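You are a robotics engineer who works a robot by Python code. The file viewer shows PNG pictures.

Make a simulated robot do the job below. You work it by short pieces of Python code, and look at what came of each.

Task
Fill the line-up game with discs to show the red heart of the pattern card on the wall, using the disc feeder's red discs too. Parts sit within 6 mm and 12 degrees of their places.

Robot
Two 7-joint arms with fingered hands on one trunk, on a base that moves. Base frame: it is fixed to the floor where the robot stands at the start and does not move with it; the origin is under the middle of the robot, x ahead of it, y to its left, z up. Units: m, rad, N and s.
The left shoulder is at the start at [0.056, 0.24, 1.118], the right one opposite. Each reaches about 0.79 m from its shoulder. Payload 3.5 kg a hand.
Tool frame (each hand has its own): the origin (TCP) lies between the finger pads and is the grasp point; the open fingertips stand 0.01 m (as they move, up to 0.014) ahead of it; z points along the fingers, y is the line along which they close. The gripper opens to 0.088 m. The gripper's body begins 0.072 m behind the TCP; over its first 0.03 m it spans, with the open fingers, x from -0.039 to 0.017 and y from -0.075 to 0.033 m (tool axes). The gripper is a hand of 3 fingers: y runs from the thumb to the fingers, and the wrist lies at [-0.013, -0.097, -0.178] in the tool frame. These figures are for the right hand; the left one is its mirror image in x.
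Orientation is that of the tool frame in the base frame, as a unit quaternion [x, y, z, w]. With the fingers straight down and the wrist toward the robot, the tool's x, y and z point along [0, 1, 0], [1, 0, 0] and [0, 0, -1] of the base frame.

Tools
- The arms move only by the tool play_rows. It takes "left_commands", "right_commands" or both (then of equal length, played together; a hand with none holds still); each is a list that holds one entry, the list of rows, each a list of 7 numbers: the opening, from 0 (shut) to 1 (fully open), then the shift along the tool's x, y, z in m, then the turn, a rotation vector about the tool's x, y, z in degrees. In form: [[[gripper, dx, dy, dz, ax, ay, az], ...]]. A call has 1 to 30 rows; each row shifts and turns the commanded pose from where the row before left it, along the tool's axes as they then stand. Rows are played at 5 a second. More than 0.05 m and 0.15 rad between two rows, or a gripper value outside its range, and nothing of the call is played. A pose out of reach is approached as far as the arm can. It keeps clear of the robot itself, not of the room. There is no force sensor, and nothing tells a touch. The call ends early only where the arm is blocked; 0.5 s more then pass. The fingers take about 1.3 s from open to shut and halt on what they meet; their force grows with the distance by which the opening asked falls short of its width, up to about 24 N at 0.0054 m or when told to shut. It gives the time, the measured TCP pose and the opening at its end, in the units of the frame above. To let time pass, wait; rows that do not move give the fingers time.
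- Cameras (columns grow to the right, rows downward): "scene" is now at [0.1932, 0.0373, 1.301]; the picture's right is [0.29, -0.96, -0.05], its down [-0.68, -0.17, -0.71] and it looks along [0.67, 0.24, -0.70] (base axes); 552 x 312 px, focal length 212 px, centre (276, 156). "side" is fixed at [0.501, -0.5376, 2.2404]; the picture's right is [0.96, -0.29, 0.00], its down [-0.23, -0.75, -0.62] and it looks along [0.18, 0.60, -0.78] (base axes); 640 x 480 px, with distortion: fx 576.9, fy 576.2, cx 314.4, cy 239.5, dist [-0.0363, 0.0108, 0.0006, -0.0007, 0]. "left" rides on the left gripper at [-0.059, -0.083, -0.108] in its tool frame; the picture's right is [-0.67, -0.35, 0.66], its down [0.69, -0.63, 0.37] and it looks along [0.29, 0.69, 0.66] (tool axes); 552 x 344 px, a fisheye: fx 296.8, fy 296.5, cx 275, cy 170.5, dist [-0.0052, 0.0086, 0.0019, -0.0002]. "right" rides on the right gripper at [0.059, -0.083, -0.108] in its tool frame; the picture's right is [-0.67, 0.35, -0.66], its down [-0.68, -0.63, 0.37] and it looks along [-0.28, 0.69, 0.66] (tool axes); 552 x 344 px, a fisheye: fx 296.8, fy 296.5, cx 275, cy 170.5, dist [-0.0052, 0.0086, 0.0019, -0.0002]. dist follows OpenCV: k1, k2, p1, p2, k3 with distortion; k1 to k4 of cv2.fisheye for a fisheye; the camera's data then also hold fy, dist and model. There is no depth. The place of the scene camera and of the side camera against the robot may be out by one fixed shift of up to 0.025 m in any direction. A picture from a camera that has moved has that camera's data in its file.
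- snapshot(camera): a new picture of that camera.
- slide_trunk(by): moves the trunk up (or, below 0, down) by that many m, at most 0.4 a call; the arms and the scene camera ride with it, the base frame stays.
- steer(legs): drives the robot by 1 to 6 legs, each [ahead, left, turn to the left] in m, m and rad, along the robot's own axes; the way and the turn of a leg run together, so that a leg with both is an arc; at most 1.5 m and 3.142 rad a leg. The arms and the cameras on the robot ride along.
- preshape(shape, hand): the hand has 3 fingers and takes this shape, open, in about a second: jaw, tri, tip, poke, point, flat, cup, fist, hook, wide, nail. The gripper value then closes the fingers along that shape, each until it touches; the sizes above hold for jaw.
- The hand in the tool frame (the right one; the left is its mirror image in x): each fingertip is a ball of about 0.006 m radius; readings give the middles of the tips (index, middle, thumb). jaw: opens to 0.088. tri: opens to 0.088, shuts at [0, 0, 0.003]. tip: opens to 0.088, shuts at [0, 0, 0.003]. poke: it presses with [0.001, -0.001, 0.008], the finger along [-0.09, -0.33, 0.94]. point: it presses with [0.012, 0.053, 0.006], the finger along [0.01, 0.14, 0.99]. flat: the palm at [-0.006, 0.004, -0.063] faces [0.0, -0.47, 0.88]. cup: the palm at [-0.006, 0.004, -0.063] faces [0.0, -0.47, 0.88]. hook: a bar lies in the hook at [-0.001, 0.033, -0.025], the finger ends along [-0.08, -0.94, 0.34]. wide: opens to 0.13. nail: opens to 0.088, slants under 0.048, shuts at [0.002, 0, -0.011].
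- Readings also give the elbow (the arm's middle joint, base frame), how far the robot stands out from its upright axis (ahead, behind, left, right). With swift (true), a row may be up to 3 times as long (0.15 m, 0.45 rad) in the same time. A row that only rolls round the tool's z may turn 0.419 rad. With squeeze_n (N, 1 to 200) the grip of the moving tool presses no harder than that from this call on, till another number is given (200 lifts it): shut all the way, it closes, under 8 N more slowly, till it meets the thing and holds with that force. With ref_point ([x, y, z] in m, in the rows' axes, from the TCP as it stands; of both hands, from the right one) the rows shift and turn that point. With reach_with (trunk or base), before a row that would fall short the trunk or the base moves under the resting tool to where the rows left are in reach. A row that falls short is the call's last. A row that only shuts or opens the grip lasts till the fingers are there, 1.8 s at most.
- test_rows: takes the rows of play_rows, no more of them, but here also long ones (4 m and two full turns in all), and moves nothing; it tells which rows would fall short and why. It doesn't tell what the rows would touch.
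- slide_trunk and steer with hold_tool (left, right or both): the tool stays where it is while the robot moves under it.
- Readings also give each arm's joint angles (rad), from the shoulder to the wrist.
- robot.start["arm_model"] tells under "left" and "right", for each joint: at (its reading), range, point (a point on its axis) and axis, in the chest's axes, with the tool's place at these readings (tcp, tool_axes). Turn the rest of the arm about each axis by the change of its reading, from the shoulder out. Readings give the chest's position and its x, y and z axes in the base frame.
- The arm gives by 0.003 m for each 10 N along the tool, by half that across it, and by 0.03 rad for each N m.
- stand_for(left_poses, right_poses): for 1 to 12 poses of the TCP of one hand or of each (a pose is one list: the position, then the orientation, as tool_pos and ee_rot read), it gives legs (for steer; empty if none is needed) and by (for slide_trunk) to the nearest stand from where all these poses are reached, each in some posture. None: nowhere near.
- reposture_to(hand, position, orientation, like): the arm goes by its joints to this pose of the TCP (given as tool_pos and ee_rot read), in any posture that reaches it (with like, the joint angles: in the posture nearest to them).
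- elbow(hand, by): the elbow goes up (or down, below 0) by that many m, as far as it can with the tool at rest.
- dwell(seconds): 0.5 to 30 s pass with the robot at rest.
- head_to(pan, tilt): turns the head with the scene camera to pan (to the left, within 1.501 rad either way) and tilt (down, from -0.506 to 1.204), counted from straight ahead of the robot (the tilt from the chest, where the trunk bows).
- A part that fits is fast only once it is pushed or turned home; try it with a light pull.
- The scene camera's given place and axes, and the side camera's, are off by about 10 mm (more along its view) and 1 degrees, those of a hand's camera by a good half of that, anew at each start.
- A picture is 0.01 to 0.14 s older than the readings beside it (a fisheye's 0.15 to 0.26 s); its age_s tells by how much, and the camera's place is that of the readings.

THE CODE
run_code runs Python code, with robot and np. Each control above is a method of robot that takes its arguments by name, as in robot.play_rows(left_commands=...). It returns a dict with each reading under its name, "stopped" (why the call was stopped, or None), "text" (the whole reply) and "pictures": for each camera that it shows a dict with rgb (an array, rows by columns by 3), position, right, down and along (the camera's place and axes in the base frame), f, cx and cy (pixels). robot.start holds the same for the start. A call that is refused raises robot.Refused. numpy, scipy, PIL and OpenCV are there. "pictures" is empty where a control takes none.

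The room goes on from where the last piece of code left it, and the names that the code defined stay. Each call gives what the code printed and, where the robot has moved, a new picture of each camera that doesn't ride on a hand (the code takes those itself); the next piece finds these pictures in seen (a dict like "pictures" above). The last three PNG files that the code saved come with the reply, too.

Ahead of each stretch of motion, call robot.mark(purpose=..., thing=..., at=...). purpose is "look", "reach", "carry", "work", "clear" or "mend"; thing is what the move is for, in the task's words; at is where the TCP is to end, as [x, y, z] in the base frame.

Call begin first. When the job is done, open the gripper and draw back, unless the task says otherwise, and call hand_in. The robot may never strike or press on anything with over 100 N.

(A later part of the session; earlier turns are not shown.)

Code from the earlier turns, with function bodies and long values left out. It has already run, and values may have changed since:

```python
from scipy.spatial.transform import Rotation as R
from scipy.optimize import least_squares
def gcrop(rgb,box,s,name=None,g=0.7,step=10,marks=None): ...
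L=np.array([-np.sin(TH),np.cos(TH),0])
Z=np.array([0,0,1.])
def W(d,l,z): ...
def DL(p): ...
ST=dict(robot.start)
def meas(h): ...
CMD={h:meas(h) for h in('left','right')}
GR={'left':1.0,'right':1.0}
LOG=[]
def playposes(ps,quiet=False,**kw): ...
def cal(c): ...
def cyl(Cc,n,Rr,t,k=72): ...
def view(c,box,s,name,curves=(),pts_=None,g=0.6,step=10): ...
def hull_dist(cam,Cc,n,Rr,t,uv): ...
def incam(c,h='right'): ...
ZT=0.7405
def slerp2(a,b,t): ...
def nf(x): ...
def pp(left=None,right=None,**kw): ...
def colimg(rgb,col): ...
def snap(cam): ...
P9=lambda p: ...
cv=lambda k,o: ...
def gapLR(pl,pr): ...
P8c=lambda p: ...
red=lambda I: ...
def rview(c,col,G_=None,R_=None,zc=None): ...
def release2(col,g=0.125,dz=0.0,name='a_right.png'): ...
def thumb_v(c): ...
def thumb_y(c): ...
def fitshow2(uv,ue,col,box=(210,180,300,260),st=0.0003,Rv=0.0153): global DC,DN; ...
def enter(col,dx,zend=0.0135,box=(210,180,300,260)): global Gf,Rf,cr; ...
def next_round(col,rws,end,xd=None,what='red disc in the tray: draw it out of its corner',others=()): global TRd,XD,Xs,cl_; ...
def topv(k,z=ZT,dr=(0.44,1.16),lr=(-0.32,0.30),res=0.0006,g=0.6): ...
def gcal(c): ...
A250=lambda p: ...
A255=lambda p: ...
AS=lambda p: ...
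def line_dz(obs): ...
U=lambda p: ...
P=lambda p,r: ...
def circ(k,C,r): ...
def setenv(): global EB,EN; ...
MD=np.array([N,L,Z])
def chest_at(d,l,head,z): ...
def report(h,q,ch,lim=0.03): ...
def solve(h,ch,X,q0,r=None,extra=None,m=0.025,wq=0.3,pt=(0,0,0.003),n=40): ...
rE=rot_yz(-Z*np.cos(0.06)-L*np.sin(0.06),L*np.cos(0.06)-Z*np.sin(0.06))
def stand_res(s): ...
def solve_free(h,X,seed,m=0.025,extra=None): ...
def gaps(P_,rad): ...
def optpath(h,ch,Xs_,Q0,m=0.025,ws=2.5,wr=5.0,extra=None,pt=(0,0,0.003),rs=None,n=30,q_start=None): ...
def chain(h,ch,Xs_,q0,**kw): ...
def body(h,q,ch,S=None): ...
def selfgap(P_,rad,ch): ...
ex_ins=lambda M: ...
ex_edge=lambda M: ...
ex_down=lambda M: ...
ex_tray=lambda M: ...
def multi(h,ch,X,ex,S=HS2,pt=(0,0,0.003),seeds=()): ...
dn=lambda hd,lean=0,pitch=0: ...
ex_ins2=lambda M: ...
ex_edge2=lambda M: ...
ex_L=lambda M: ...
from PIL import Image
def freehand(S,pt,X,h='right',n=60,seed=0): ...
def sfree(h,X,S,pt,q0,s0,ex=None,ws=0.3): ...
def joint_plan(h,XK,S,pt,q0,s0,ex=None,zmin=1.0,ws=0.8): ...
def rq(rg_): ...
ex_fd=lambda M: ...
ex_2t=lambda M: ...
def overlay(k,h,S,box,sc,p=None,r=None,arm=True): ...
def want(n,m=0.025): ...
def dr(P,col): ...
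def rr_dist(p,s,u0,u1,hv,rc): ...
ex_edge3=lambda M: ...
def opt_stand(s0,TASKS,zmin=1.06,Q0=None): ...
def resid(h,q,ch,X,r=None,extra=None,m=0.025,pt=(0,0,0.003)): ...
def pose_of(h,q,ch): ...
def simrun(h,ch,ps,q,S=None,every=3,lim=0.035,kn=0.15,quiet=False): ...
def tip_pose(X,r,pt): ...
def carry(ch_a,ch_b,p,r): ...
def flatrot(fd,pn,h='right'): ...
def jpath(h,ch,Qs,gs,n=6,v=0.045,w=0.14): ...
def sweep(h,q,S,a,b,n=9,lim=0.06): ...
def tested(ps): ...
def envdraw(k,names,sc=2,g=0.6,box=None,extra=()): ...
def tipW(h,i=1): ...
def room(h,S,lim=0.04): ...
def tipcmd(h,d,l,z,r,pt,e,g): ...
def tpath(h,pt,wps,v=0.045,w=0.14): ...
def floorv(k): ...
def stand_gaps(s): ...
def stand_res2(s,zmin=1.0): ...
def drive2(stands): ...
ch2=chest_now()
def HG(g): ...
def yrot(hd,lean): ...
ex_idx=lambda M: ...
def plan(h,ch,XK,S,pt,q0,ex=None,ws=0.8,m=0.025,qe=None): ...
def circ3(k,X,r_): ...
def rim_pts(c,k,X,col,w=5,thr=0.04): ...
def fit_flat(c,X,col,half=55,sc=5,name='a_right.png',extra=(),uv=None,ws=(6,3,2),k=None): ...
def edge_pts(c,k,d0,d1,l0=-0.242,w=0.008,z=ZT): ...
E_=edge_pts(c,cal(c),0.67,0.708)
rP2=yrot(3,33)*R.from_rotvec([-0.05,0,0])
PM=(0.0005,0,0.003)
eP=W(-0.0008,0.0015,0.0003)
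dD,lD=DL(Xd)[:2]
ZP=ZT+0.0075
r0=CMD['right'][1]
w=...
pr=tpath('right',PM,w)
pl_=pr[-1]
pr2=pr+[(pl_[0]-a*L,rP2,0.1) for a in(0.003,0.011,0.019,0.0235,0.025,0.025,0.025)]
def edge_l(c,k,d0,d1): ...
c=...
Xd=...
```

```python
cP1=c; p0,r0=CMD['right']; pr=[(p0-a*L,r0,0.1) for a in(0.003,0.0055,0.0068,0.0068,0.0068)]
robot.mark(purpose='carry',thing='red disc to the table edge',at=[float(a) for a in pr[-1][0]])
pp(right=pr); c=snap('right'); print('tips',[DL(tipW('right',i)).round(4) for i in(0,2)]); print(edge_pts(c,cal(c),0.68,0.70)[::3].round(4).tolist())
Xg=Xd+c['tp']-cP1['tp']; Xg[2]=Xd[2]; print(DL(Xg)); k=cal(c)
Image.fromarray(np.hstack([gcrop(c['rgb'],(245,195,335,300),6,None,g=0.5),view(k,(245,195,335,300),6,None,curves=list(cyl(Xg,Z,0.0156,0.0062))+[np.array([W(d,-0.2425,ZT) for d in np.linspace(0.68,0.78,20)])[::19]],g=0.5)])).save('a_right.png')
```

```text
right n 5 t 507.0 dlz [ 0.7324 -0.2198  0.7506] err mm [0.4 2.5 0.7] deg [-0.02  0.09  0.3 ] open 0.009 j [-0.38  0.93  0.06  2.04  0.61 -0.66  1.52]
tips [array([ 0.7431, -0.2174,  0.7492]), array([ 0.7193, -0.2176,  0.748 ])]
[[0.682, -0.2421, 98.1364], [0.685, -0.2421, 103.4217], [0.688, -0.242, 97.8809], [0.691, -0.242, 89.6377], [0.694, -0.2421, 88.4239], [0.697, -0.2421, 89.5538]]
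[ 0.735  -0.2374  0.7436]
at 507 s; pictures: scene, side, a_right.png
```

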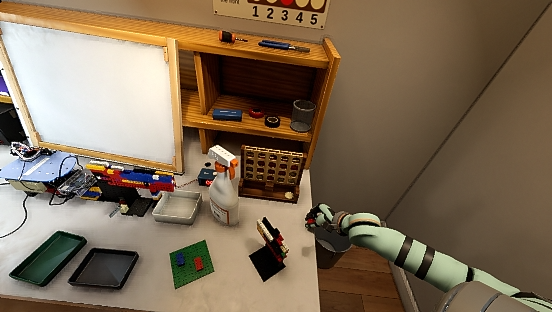

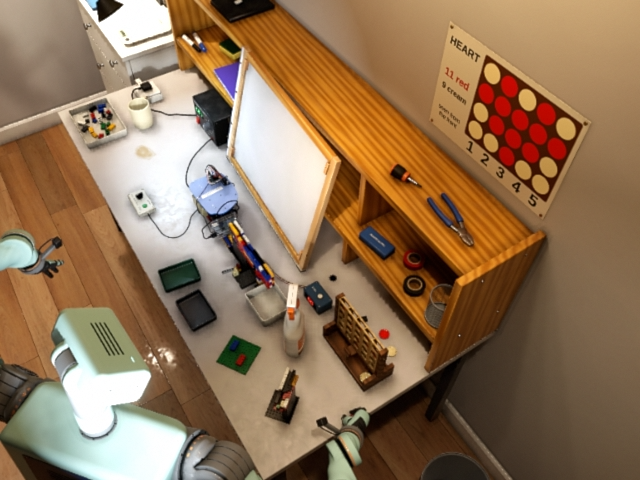

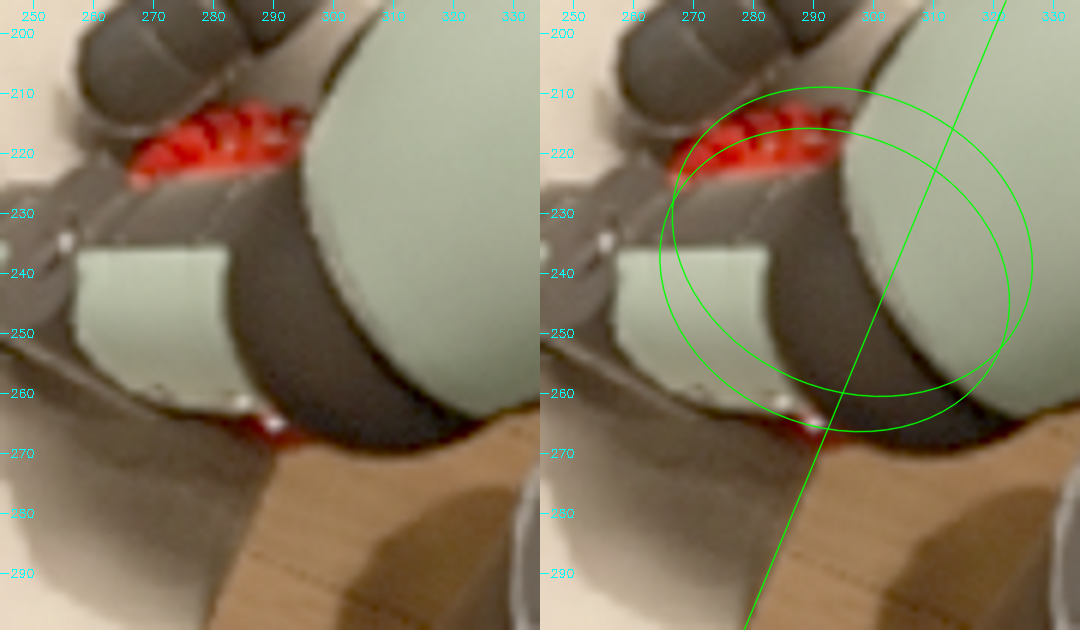

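```python
print(c['tips'][[0,2]].tolist(),cP1['tips'][[0,2]].tolist())
Xd=fit_flat(c,Xg,'red',uv=[(265.8,224),(269,218.5),(275,214),(281,211.8),(287,211.4),(293,212.3),(287,267.5),(293,269),(299,269.2)],half=45,sc=6,extra=[circ3(k,tipW('right',i),0.006) for i in(0,2)])
```

```text
[[0.0008, 0.0107, 0.0027], [0.0009, -0.0131, 0.0031]] [[0.0008, 0.0107, 0.0027], [0.0006, -0.0097, 0.0023]]
disc [ 0.7329 -0.2366  0.7436] 9
at 507 s; pictures: a_right.png
```

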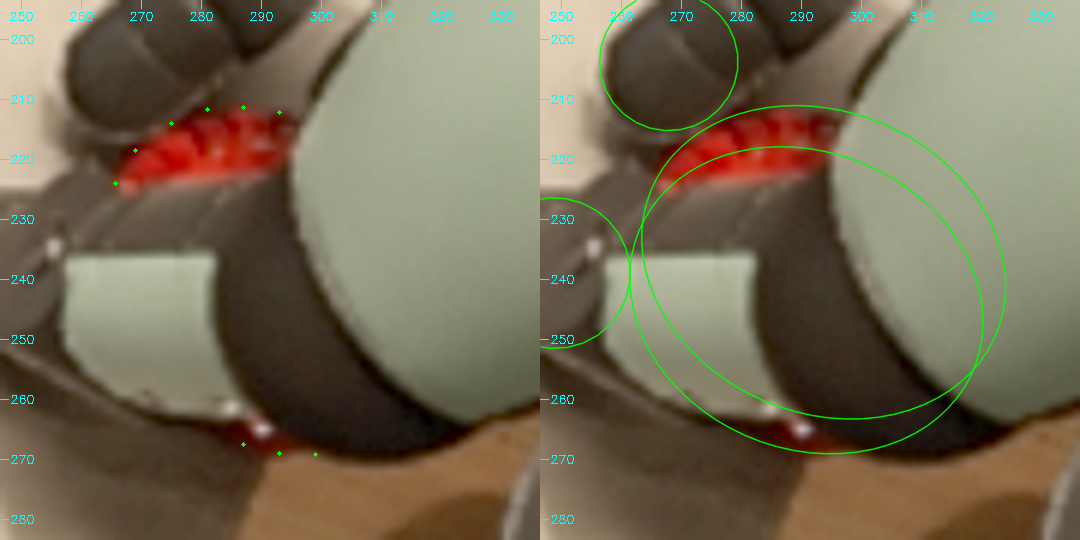

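```python
p0,r0=CMD['right']; pr=[(p0-0.0018*L+0.0007*Z,r0,0.1)]*3
robot.mark(purpose='carry',thing='red disc to the table edge',at=[float(a) for a in pr[-1][0]])
cP2=c; pp(right=pr); c=snap('right'); k=cal(c); print('tips',[DL(tipW('right',i)).round(4) for i in(0,2)],c['tips'][[0,2]].tolist()); print(edge_l(c,k,0.68,0.70))
Xg=Xd+c['tp']-cP2['tp']; Xg[2]=Xd[2]; print(DL(Xg))
Image.fromarray(np.hstack([gcrop(c['rgb'],(245,195,335,300),6,None,g=0.5),view(k,(245,195,335,300),6,None,curves=list(cyl(Xg,Z,0.0156,0.0062))+[np.array([W(d,-0.2422,ZT) for d in np.linspace(0.68,0.78,20)])[::19]],g=0.5)])).save('a_right.png')
```

```text
right n 3 t 508.1 dlz [ 0.7323 -0.2218  0.7523] err mm [0.3 2.4 1.7] deg [0.11 0.02 0.17] open 0.0075 j [-0.38  0.94  0.07  2.04  0.62 -0.65  1.52]
tips [array([ 0.743 , -0.2194,  0.7509]), array([ 0.7212, -0.2214,  0.7491])] [[0.0008, 0.0107, 0.0027], [-0.001, -0.0112, 0.0027]]
(-0.24140000000000006, 18)
[ 0.7328 -0.2386  0.7436]
at 508 s; pictures: scene, side, a_right.png
```

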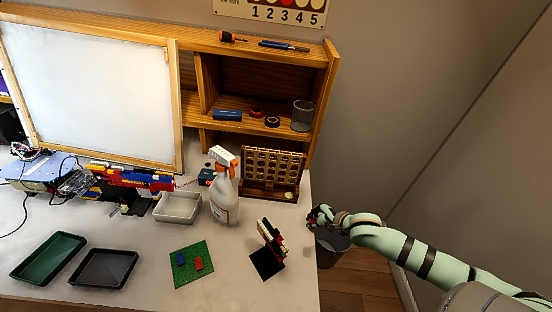

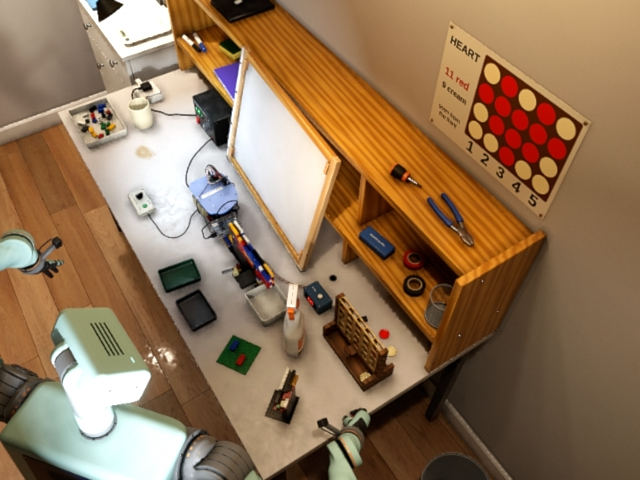

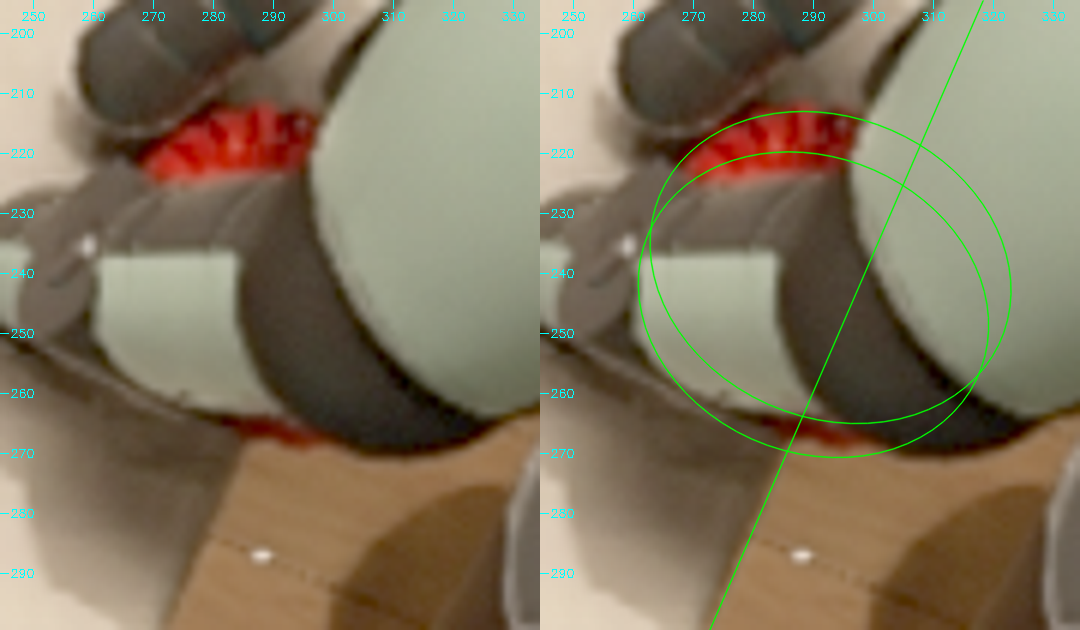

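```python
gcrop(c['rgb'],(255,200,315,285),12,'a_2.png',g=0.45)
img=colimg(c['rgb'],'red'); print(np.round(img[208:227,264:300:2]*100).astype(int)); print(np.round(img[262:273,280:304:2]*100).astype(int))
E_=edge_pts(c,k,0.675,0.715); print(E_[::3].round(4).tolist())
```

```text
[[  5   6   5   6   8   9  11  14  16  15  10   9   9   9   9   9  10  10]
 [  4   5   6   6   8  10  13  15  15  14   9   9   9   9   9  10  10   9]
 [  4   5   6   7   9  11  14  14  14  13  10  11  12  11  10  10  11   9]
 [  3   5   7   8  11  14  14  14  19  18  13  18  23  19  12  13  13  10]
 [  2   5   8  10  13  15  14  18  32  31  26  33  40  32  18  19  17  11]
 [  2   6   8  11  14  16  18  28  39  45  45  52  58  46  28  29  25  14]
 [  5   7   9  12  14  18  31  45  50  55  59  69  69  59  47  39  34  17]
 [  7   8   9  12  14  26  52  60  68  67  70  78  73  65  57  39  38  17]
 [  8   8   9  12  19  41  59  66  79  80  75  80  74  65  58  46  41  14]
 [  9   9  10  17  34  56  67  73  84  90  75  84  74  62  55  56  46  12]
 [ 11  12  14  34  54  69  79  81  83  88  72  89  73  61  57  64  44  10]
 [ 12  12  21  47  62  85  94  86  83  85  71  84  76  69  67  58  39   8]
 [ 11  13  32  56  69  87  99  89  87  88  79  84  78  72  67  56  30   5]
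 [  9  13  39  58  77  85 100  92  88  90  85  84  75  70  65  52  22   3]
 [  8  12  34  57  80  82  89  89  81  83  78  74  66  58  54  43  17   2]
 [  8  10  26  53  74  73  76  77  66  63  58  53  47  40  38  30  11   1]
 [  8   9  19  43  59  56  58  56  47  40  35  32  28  23  23  20   8   1]
 [  8   8  15  29  38  36  38  35  29  24  20  18  15  14  14  13   6   1]
 [  8   8  11  17  21  20  21  20  17  14  12  11   9  10  10  10   5   1]]
[[ 5  5  5  7  8  7  8  5  3  2  2  3]
 [ 7  8  9 10 12 10 10  8  4  2  2  3]
 [12 17 19 20 22 19 16 12  7  2  3  4]
 [12 24 32 32 37 32 26 18 14  7  5  4]
 [11 16 27 37 45 42 37 28 24 17 10  5]
 [10 12 21 32 36 38 44 39 34 28 19  9]
 [10 11 16 23 24 27 39 41 37 30 24 15]
 [11 11 15 18 20 22 28 32 32 26 23 18]
 [11 11 15 18 20 20 22 24 25 23 21 19]
 [11 11 15 19 20 21 20 21 22 21 21 19]
 [10 12 16 19 21 20 20 20 21 21 21 20]]
[[0.682, -0.2415, 102.1671], [0.685, -0.2415, 94.6241], [0.688, -0.2415, 106.1626], [0.691, -0.2414, 86.7297], [0.694, -0.2413, 86.3771], [0.697, -0.2413, 86.3584], [0.7, -0.2408, 40.3616], [0.703, -0.2406, 24.3839], [0.706, -0.2404, 11.9205], [0.709, -0.2465, 114.3605], [0.712, -0.2397, 4.5981]]
at 508 s; pictures: a_2.png
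```

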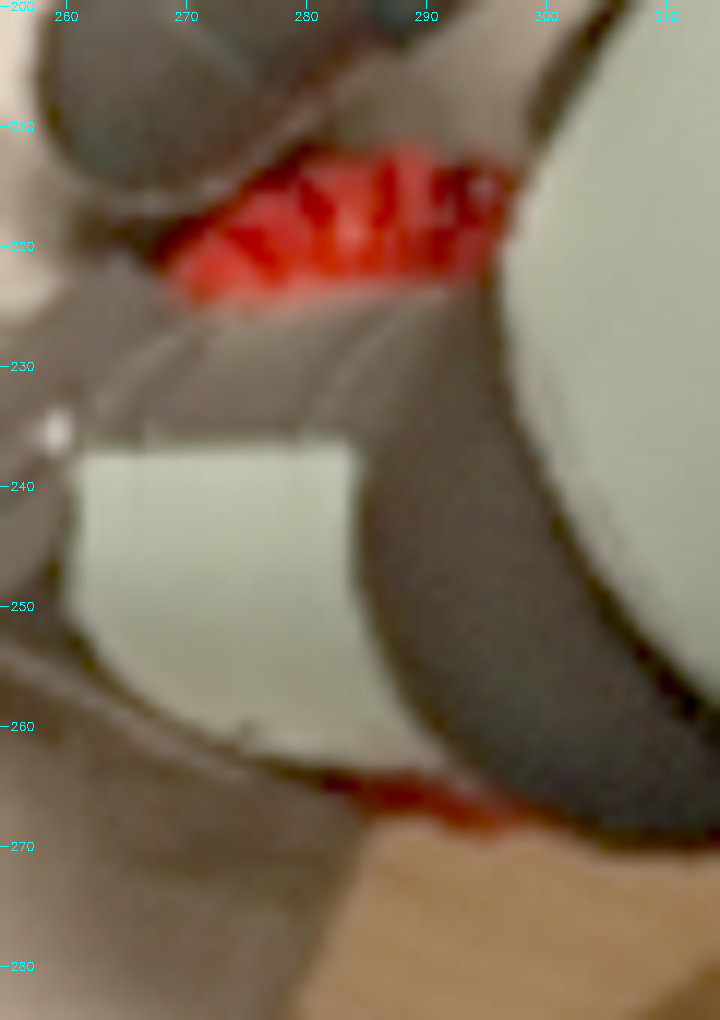

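```python
uvA=[(268,221),(271,218.2),(274,215.8),(277,213.8),(281,212.2),(285,212.2),(288,211.7),(293,213),(284,266.2),(288,267.3),(294,268.9),(298,268.8)]
for Rr in(0.0156,0.0153,0.015):
    so=least_squares(lambda x:hull_dist(k,np.r_[x,ZT+0.0031],Z,Rr,0.0062,np.array(uvA))/0.5,Xg[:2],x_scale=0.001); print(Rr,DL(np.r_[so.x,0]).round(4),(so.fun*0.5).round(1))
Xd=fit_flat(c,Xg,'red',uv=uvA,half=45,sc=6,extra=[np.array([W(d,-0.2414,ZT) for d in(0.68,0.78)])])
```

```text
0.0156 [ 0.7341 -0.2388  0.    ] [ 0.3 -0.1 -0.   0.3  0.4 -0.4 -0.2 -1.3 -0.6 -0.6  0.1  0.1]
0.0153 [ 0.7338 -0.2384  0.    ] [ 0.  -0.2 -0.   0.4  0.7 -0.   0.3 -0.8 -0.5 -0.4  0.6  0.7]
0.015 [ 0.7335 -0.2379  0.    ] [-0.1 -0.3  0.   0.6  1.   0.4  0.7 -0.2 -0.3 -0.1  1.   1.3]
disc [ 0.7341 -0.2388  0.7436] 12
at 508 s; pictures: a_right.png
```

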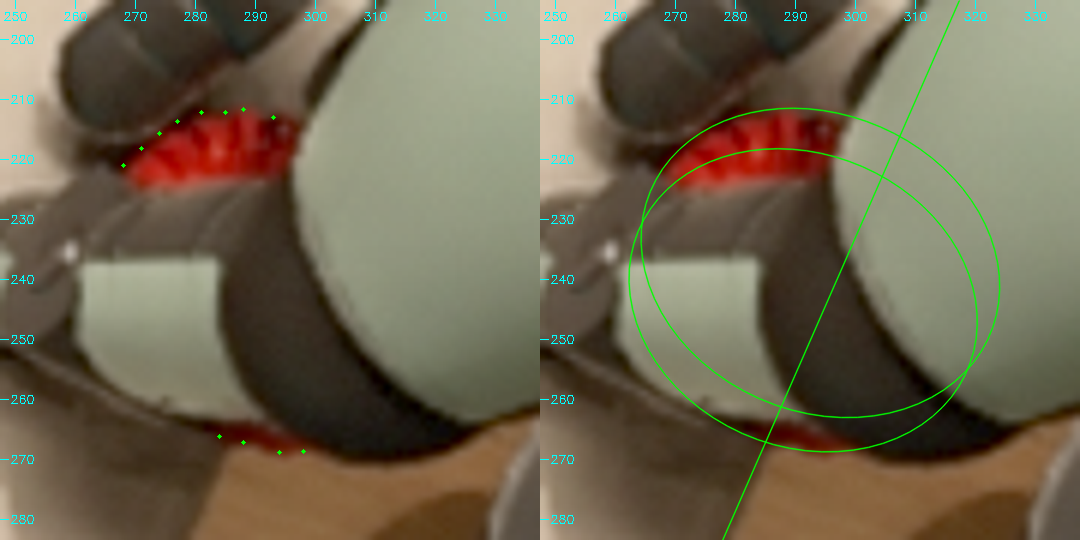

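```python
def rEy(yaw): return R.from_rotvec(-np.radians(yaw)*Z)*rE
def to_pinch(Xd,rE_,g=0.28,back=0.034,e=W(0,0.0015,0.0005),first=None):
    p0,r0=CMD['right']; t0_=p0+r0.apply(PM); dD,lD=DL(Xd)[:2]; zE=rE_.apply([0,0,1]); zE[2]=0; zE/=np.linalg.norm(zE); C=np.r_[Xd[:2],ZT+0.0031]
    w=(first if first is not None else[(t0_+0.005*L+0.004*Z,r0,GR['right'],0.005),(t0_+0.004*L+0.022*Z,slerp2(r0,rE_,0.08),GR['right'],0.02)])
    w=w+[(C-0.012*zE+0.04*Z-e,slerp2(r0,rE_,0.55),0.2),(C-(back+0.008)*zE+0.022*Z-e,slerp2(r0,rE_,0.9),g),(C-back*zE-e,rE_,g,0.015)]
    pr=tpath('right',PM,w); return pr+pr[-1:]
def discgap(pr,Xd):
    out=[]
    for p,r_,g in pr:
        S_=HG(g); P_=p+r_.apply(S_[:,:3])-Xd; dd=np.stack([np.linalg.norm(P_[:,:2],axis=1)-0.0156,np.abs(P_[:,2])-0.0031],1); G=gaps((p+r_.apply(S_[:,:3]))@MD.T,S_[:,3])[:,EN.index('table')]
        out.append((int(1000*(np.linalg.norm(np.maximum(dd,0),axis=1)-S_[:,3]).min()),int(1000*G.min())))
    return out
rE1=rEy(5); print((MD@rE1.as_matrix()).round(2)); pr=to_pinch(Xd,rE1); print(discgap(pr,Xd)); Q=simrun('right',ch2,pr,ST['right_joint angles'],HG(0.28),every=2,kn=0.05)
```

```text
[[ 1.   -0.01  0.09]
 [-0.09 -0.06  0.99]
 [ 0.   -1.   -0.06]]
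[(1, 3), (12, 17), (18, 24), (20, 26), (21, 27), (22, 28), (21, 27), (20, 28), (19, 28), (18, 29), (19, 32), (22, 35), (23, 36), (21, 33), (17, 25), (17, 25)]
0 tcp [ 0.732 -0.219  0.753] q [-0.37  0.93  0.06  2.05  0.61 -0.68  1.52] elbow [ 0.45 -0.54  0.96] 
2 tcp [ 0.732 -0.222  0.775] q [-0.39  1.01  0.12  2.07  0.86 -0.76  1.66] elbow [ 0.46 -0.55  0.98] 
4 tcp [ 0.733 -0.231  0.781] q [-0.42  1.08  0.16  2.03  1.12 -0.76  1.74] elbow [ 0.47 -0.55  1.  ] 
6 tcp [ 0.733 -0.244  0.784] q [-0.45  1.15  0.18  1.96  1.42 -0.72  1.76] elbow [ 0.48 -0.56  1.02] 
8 tcp [ 0.733 -0.257  0.784] q [-0.48  1.17  0.19  1.88  1.74 -0.74  1.73] elbow [ 0.48 -0.56  1.03] 
10 tcp [ 0.732 -0.273  0.779] q [-0.48  1.14  0.2   1.78  2.02 -0.83  1.72] elbow [ 0.47 -0.56  1.02] 
12 tcp [ 0.73  -0.285  0.768] q [-0.46  1.08  0.19  1.67  2.24 -0.95  1.77] elbow [ 0.46 -0.56  1.01] 
14 tcp [ 0.73  -0.277  0.743] q [-0.37  1.01  0.12  1.56  2.34 -1.02  1.86] elbow [ 0.47 -0.54  0.98] 
15 tcp [ 0.73  -0.277  0.743] q [-0.37  1.    0.13  1.56  2.34 -1.03  1.87] elbow [ 0.46 -0.54  0.98] 
least room {'table': (29, 8, 0)}
at 508 s; pictures: none, as the robot has not moved
```

```python
p0,r0=CMD['right']; pr=[(p0+0.003*L+0.001*Z,r0,0.1),(p0+0.005*L+0.007*Z,r0,0.1)]+pr[1:]
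def edge_view(c,Xd,col,uv=None,name='a_right.png',d=(-0.045,-0.02)):
    k=cal(c); X=fit_flat(c,Xd,col,uv=uv,half=50,sc=6,name=name,extra=[np.array([W(a,LE,ZT) for a in(DL(Xd)[0]-0.03,DL(Xd)[0]+0.03)])]+[circ3(k,tipW('right',i),0.006) for i in(0,2)])
    print('disc in tool',(c['tr'].inv().apply(X-c['tp'])*1000).round(1),'tips',c['tips'][[0,2]].tolist()); return X
LE=-0.2415
if tested({'right':pr}):
    robot.mark(purpose='reach',thing='red disc at the table edge',at=[float(a) for a in pr[-1][0]])
    pp(right=pr); c=snap('right'); Xd2=edge_view(c,Xd,'red'); gcrop(c['rgb'],(100,60,450,344),3,'a_2.png',g=0.6,step=50)
```

```text
right n 17 t 511.6 dlz [ 0.7304 -0.275   0.7423] err mm [ 0.1  2.1 -1. ] deg [0.19 0.05 0.05] open 0.0266 j [-0.37  1.05  0.08  1.55  2.4  -0.97  1.81]
disc [ 0.7325 -0.2365  0.7436] 15
disc in tool [-1.3 -3.5 38.5] tips [[0.0003, 0.0178, 0.0029], [0.0, -0.0179, 0.0027]]
at 512 s; pictures: scene, side, a_right.png, a_2.png
```

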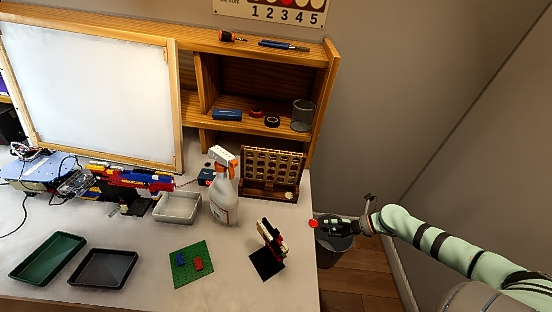

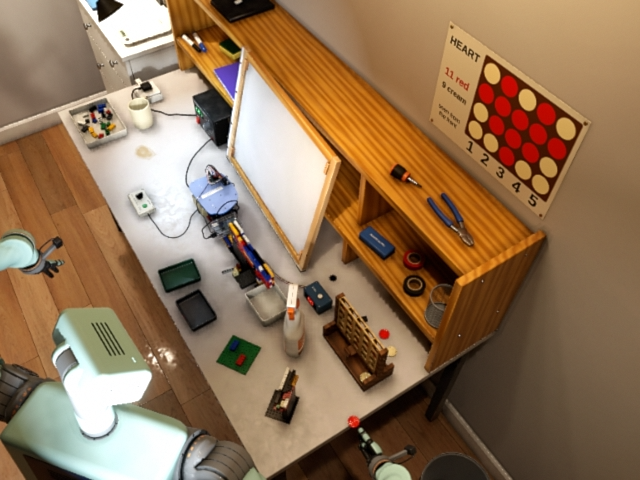

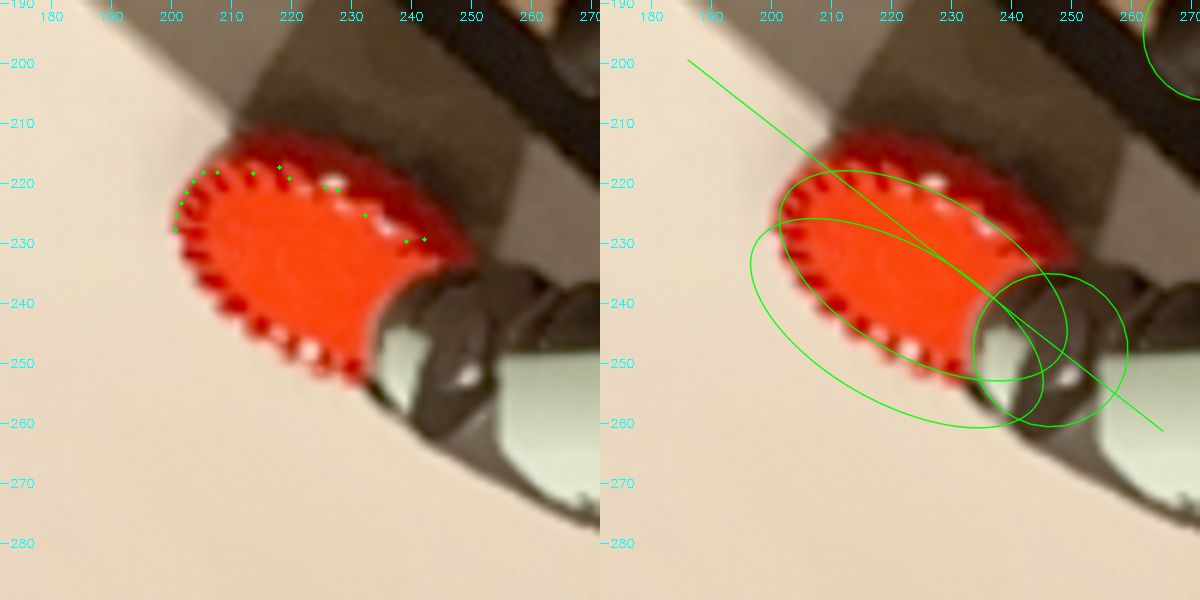

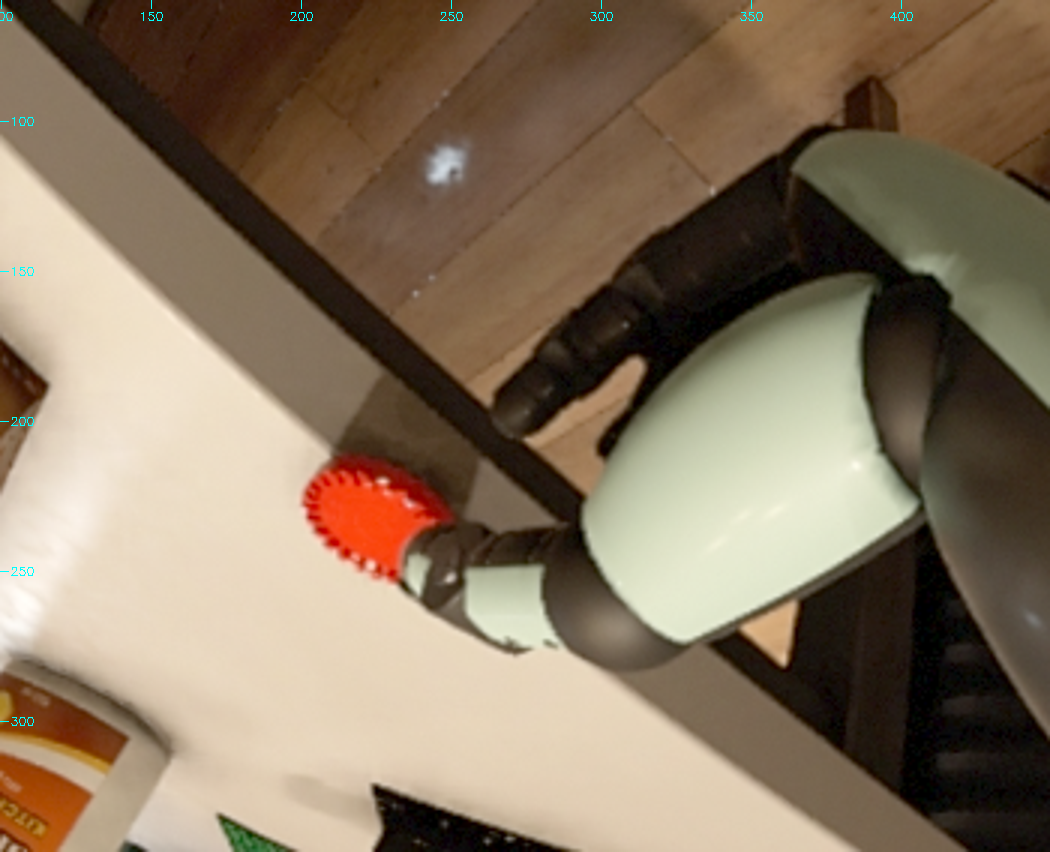

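```python
gcrop(c['rgb'],(190,200,262,262),14,'a_right.png',g=0.55,step=5); k=cal(c)
for z in(ZT+0.002,ZT,ZT-0.002,ZT-0.004):
    E_=np.vstack([edge_pts(c,k,a,b,z=z,l0=-0.244) for a,b in((0.63,0.69),(0.755,0.83))]); E_=E_[E_[:,2]>40]; print(z,len(E_),np.polyfit(E_[:,0]-0.734,E_[:,1],1).round(4))
sdp=snap('side'); ks=cal(sdp); view(ks,(335,405,385,455),14,'a_2.png',curves=[cyl(Xd,Z,0.0156,0.0062)[1]]+[circ3(ks,tipW('right',i),0.006) for i in(0,2)]+[np.array([W(a,LE,ZT) for a in(0.68,0.79)])],g=0.9)
```

```text
0.7425 22 [-0.0513 -0.2496]
0.7405 61 [-0.0549 -0.2469]
0.7385 60 [-0.057 -0.244]
0.7365 56 [-0.0551 -0.2411]
at 512 s; pictures: a_right.png, a_2.png
```

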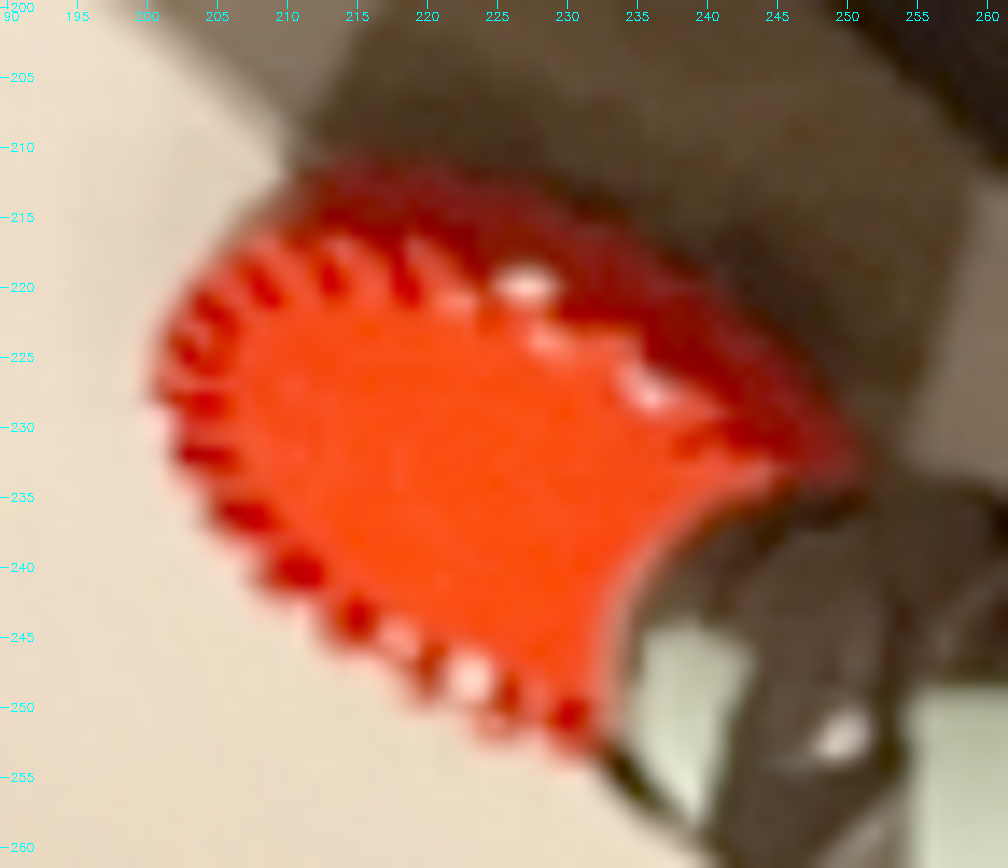

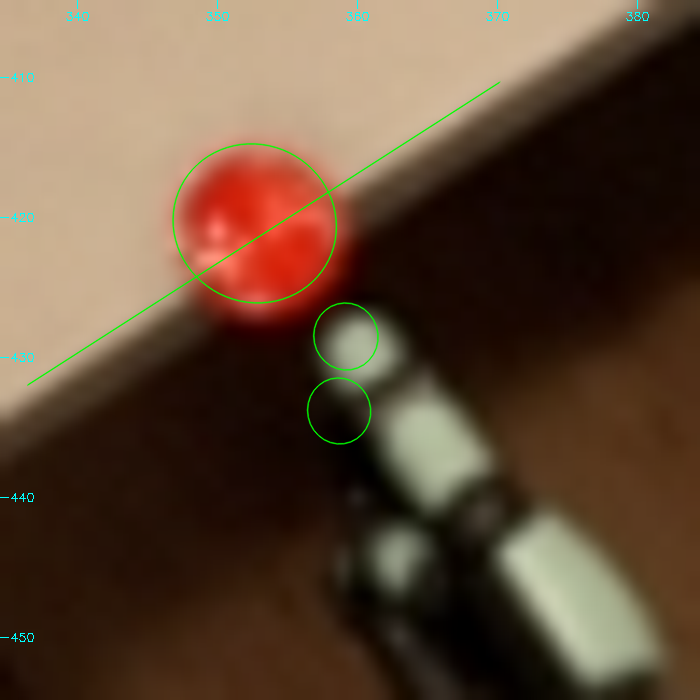

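```python
p0,r0=CMD['right']; eR=meas('right')[0]-p0; zE=rE1.apply([0,0,1]); zE[2]=0; zE/=np.linalg.norm(zE); C=np.r_[Xd[:2],ZT+0.0036]
p1=C-0.0165*zE-0.5*(eR+W(0,0.002,-0.0003)); print(DL(p1-p0)*1000)
pr=[(p0+0.6*(p1-p0),r0,0.28)]+[(p1,r0,0.28)]*3
robot.mark(purpose='reach',thing='red disc at the table edge',at=[float(a) for a in p1])
pp(right=pr); c=snap('right'); k=cal(c)
def edge_fit(c,dD,z=ZT):
    k=cal(c); E_=np.vstack([edge_pts(c,k,dD+a,dD+b,z=z,l0=-0.243) for a,b in((-0.11,-0.06),(0.021,0.055))]); E_=E_[E_[:,2]>40]; f_=np.polyfit(E_[:,0]-dD,E_[:,1],1); print('edge',len(E_),f_.round(4)); return f_[1]
edge_fit(c,0.734)
Image.fromarray(np.hstack([gcrop(c['rgb'],(205,175,305,275),6,None,g=0.55),view(k,(205,175,305,275),6,None,curves=list(cyl(Xd,Z,0.0156,0.0062))+[np.array([W(a,LE,ZT) for a in(0.70,0.77)])]+[circ3(k,tipW('right',i),0.006) for i in(0,2)],g=0.55)])).save('a_right.png')
```

```text
[ 2.2576 19.823   1.4601]
right n 4 t 512.8 dlz [ 0.7311 -0.2546  0.7425] err mm [-1.5  2.7 -2.2] deg [ 0.   -0.02 -0.18] open 0.0266 j [-0.34  1.06  0.04  1.58  2.35 -0.92  1.85]
edge 38 [ 0.0032 -0.2448]
at 513 s; pictures: scene, side, a_right.png
```

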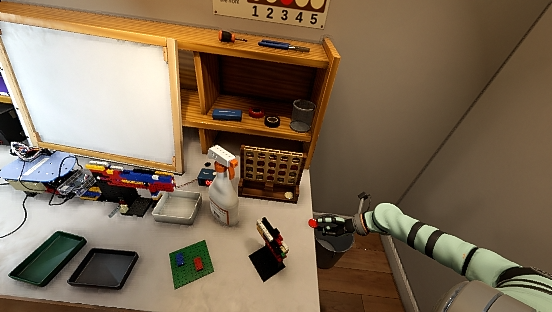

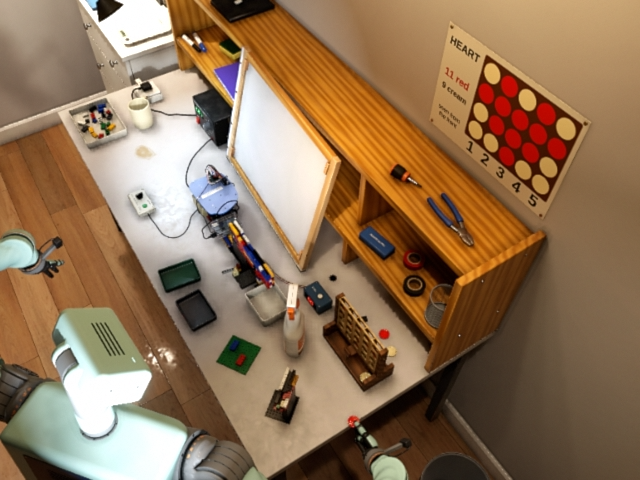

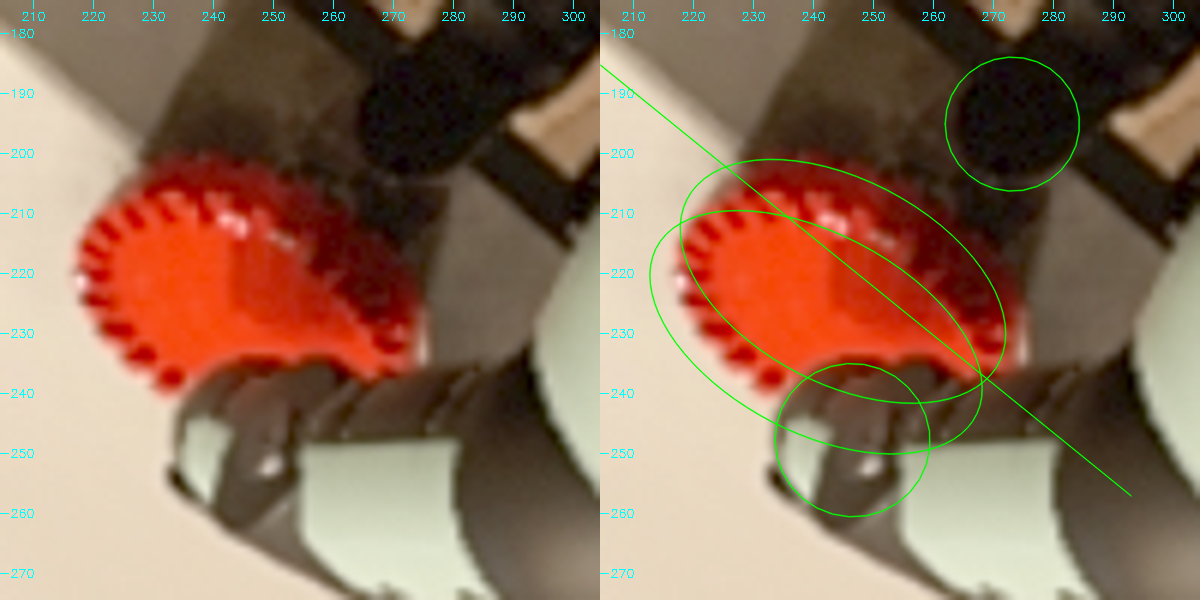

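```python
def fit_edge_disc(c,uv,X0,sz=0.0012,z0=None,Rr=0.0154):
    k=cal(c); uv=np.array(uv,float); z0=X0[2] if z0 is None else z0
    for s_ in(1,sz):
        so=least_squares(lambda x:np.r_[hull_dist(k,x,Z,Rr,0.0062,uv)/0.6,(x[2]-z0)/s_],X0,x_scale=0.001); X=so.x; print('prior',s_,'disc',DL(X).round(4),'from TCP dlz',(DL(X-c['tp'])*1000).round(1),'tool',(c['tr'].inv().apply(X-c['tp'])*1000).round(1),'rms',(so.fun[:-1].std()*0.6).round(2))
    le=edge_fit(c,DL(X)[0],z=X[2]-0.0031); print('centre inside edge',round((DL(X)[1]-le)*1000,1),'index centre outside edge',round((le-DL(tipW('right',0))[1])*1000,1))
    Image.fromarray(np.hstack([gcrop(c['rgb'],(205,180,295,260),7,None,g=0.55,marks=uv),view(k,(205,180,295,260),7,None,curves=list(cyl(X,Z,0.0156,0.0062))+[np.array([W(a,le,X[2]-0.0031) for a in DL(X)[0]+np.array([-0.03,0.03])])],g=0.55)])).save('a_right.png'); return X,le
Xe,le=fit_edge_disc(c,[(217.5,221.5),(218.3,215),(223,208),(228,203),(234,200),(241,200),(250,202.5),(260,208.5),(268,216),(273.5,225),(275,232),(220.5,230),(226,235.8),(232,240)],Xd,z0=ZT+0.0031-0.001)
```

```text
prior 1 disc [ 0.7322 -0.2375  0.7405] from TCP dlz [ 1.1 17.1 -2. ] tool [-0.4  1.  17.2] rms 0.56
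prior 0.0012 disc [ 0.7324 -0.2382  0.7411] from TCP dlz [ 1.3 16.4 -1.4] tool [-0.2  0.4 16.6] rms 0.56
edge 31 [ 0.0065 -0.2417]
centre inside edge 3.6 index centre outside edge 11.1
at 513 s; pictures: a_right.png
```

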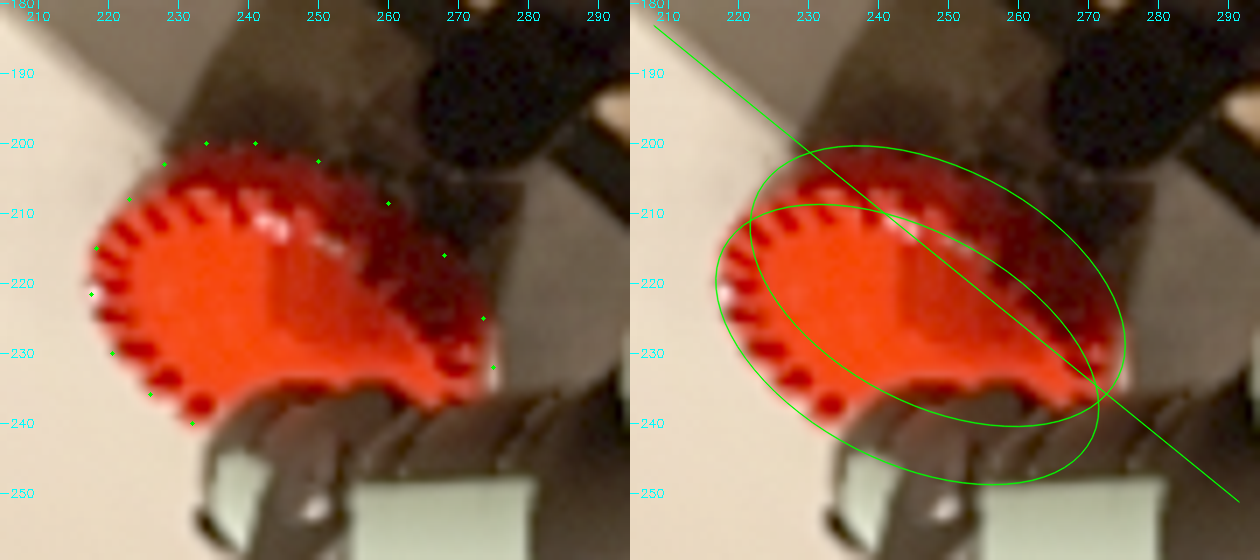

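```python
p0,r0=CMD['right']; p1=p0+0.004*zE-0.0002*Z
robot.mark(purpose='reach',thing='red disc at the table edge',at=[float(a) for a in p1])
playposes({'right':[(p1,r0,0.22),(p1,r0,0.0),(p1,r0,0.0)]},squeeze_n=6); c=snap('right'); print(c['tips'][[0,2]].tolist(),thumb_y(c))
gcrop(c['rgb'],(210,180,300,260),9,'a_right.png',g=0.5,step=0)
```

```text
right n 3 t 514.6 dlz [ 0.7321 -0.2528  0.7426] err mm [-0.9  0.5 -1.9] deg [ 0.   -0.02 -0.18] open 0.0001 j [-0.33  1.06  0.03  1.59  2.34 -0.91  1.86]
[[0.0021, 0.0061, 0.0036], [0.0, -0.009, 0.0028]] -0.008508257782632443
at 515 s; pictures: scene, side, a_right.png
```

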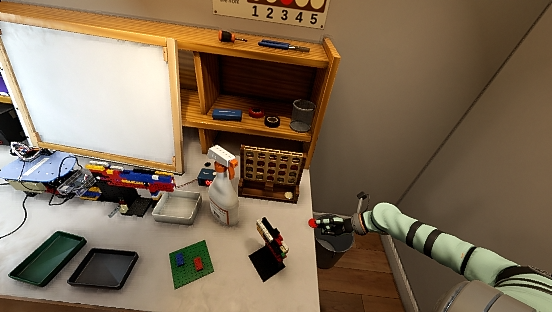

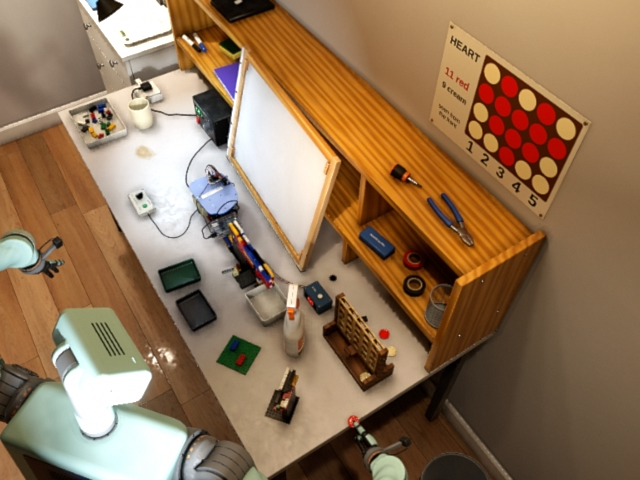

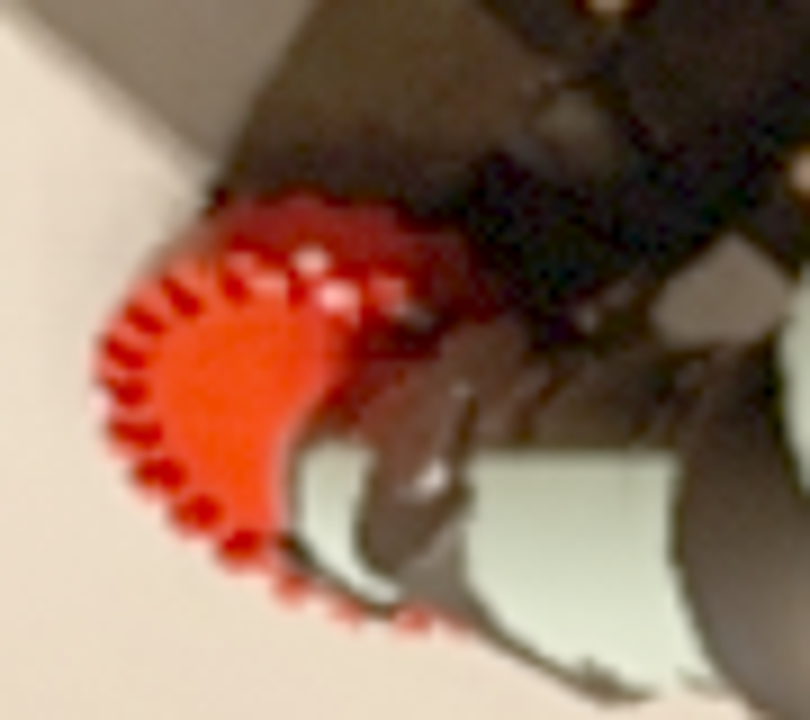

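```python
import re as re_
out=[]
for t in LOG[-75:]:
    m=re_.search(r'clock: ([\d.]+)',t); o=re_.search(r'right_opening: ([\d.e-]+)',t); f=re_.search(r'right_fingertips: (.*)',t)
    if o and float(o.group(1))<0.008 and float(m.group(1))<470: a=np.array(eval(f.group(1))); out.append((m.group(1),o.group(1),round(1000*(a[0,1]-a[2,1]),1)))
print(out)
uv=P9([(97,370),(105,335),(150,270),(205,220),(250,200),(300,195),(380,205),(108,440),(135,485),(175,525),(222,565),(285,602),(345,622),(415,633),(460,635)]); tc=incam(c)
def fit_hand(c,uv,x0=(0,-0.001,0.013,0.03,0.07),st=0.0004):
    tc=incam(c); ym=0.7*(thumb_y(c)+0.00715)+0.3*((c['tips'][0,1]+c['tips'][2,1])/2); m=np.array([0.0005,ym,0.003])
    so=least_squares(lambda x:np.r_[hull_dist(tc,x[:3],nf(x),0.0154,0.0062,uv)/0.5,(x[:3]-m)@nf(x)/st],x0,x_scale=[.001]*3+[.03,.03]); x=so.x; print((x[:3]*1000).round(1),nf(x).round(3),(so.fun*0.5).round(1),'normal',DL(c['tr'].apply(nf(x))).round(2))
    Image.fromarray(view(tc,(210,180,300,260),9,None,curves=list(cyl(x[:3],nf(x),0.0156,0.0062)),g=0.5)).save('a_right.png'); return x[:3].copy(),nf(x)
DC,DN=fit_hand(c,uv)
```

```text
[('359.8', '0.0009', np.float64(12.6)), ('362.5', '0.0018', np.float64(12.9)), ('364.0', '0.0009', np.float64(13.4)), ('365.3', '0.0009', np.float64(13.4)), ('368.2', '0.0026', np.float64(15.1)), ('369.4', '0.0038', np.float64(15.1)), ('373.1', '0.004', np.float64(15.1)), ('374.4', '0.004', np.float64(15.1)), ('375.5', '0.004', np.float64(15.1)), ('387.8', '0.0029', np.float64(13.3)), ('388.9', '0.0029', np.float64(13.3)), ('393.8', '0.0042', np.float64(14.3)), ('394.7', '0.0042', np.float64(14.3)), ('395.6', '0.004', np.float64(14.3)), ('408.1', '0.0018', np.float64(13.3)), ('409.3', '0.0024', np.float64(14.3)), ('414.2', '0.0007', np.float64(14.3)), ('414.8',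 '0.0007', np.float64(14.3)), ('416.1', '0.0', np.float64(8.4)), ('417.0', '0.0', np.float64(8.4)), ('418.2', '0.0', np.float64(8.4)), ('419.8', '0.0005', np.float64(8.4)), ('420.7', '0.0006', np.float64(8.4)), ('436.1', '0.0032', np.float64(13.1)), ('437.4', '0.0032', np.float64(14.5)), ('442.1', '0.0018', np.float64(13.7)), ('442.8', '0.0018', np.float64(13.7)), ('443.9', '0.0016', np.float64(13.2)), ('445.0', '0.0016', np.float64(13.2)), ('446.0', '0.0016', np.float64(13.5)), ('460.5', '0.003', np.float64(13.3)), ('461.7', '0.0027', np.float64(13.3)), ('466.5', '0.0022', np.float64(15.2)), ('467.2', '0.0022', np.float64(15.2)), ('468.1', '0.0022', np.float64(15.2))]
[-0.4 -2.1 10.9] [0.03  0.994 0.102] [ 0.1  0.6 -0.5 -0.6  0.   0.1  0.1  0.1  0.  -0.3  0.1  0.3  0.1 -0.2 -0.3  0.1] normal [ 0.04  0.04 -1.  ]
at 515 s; pictures: a_right.png
```

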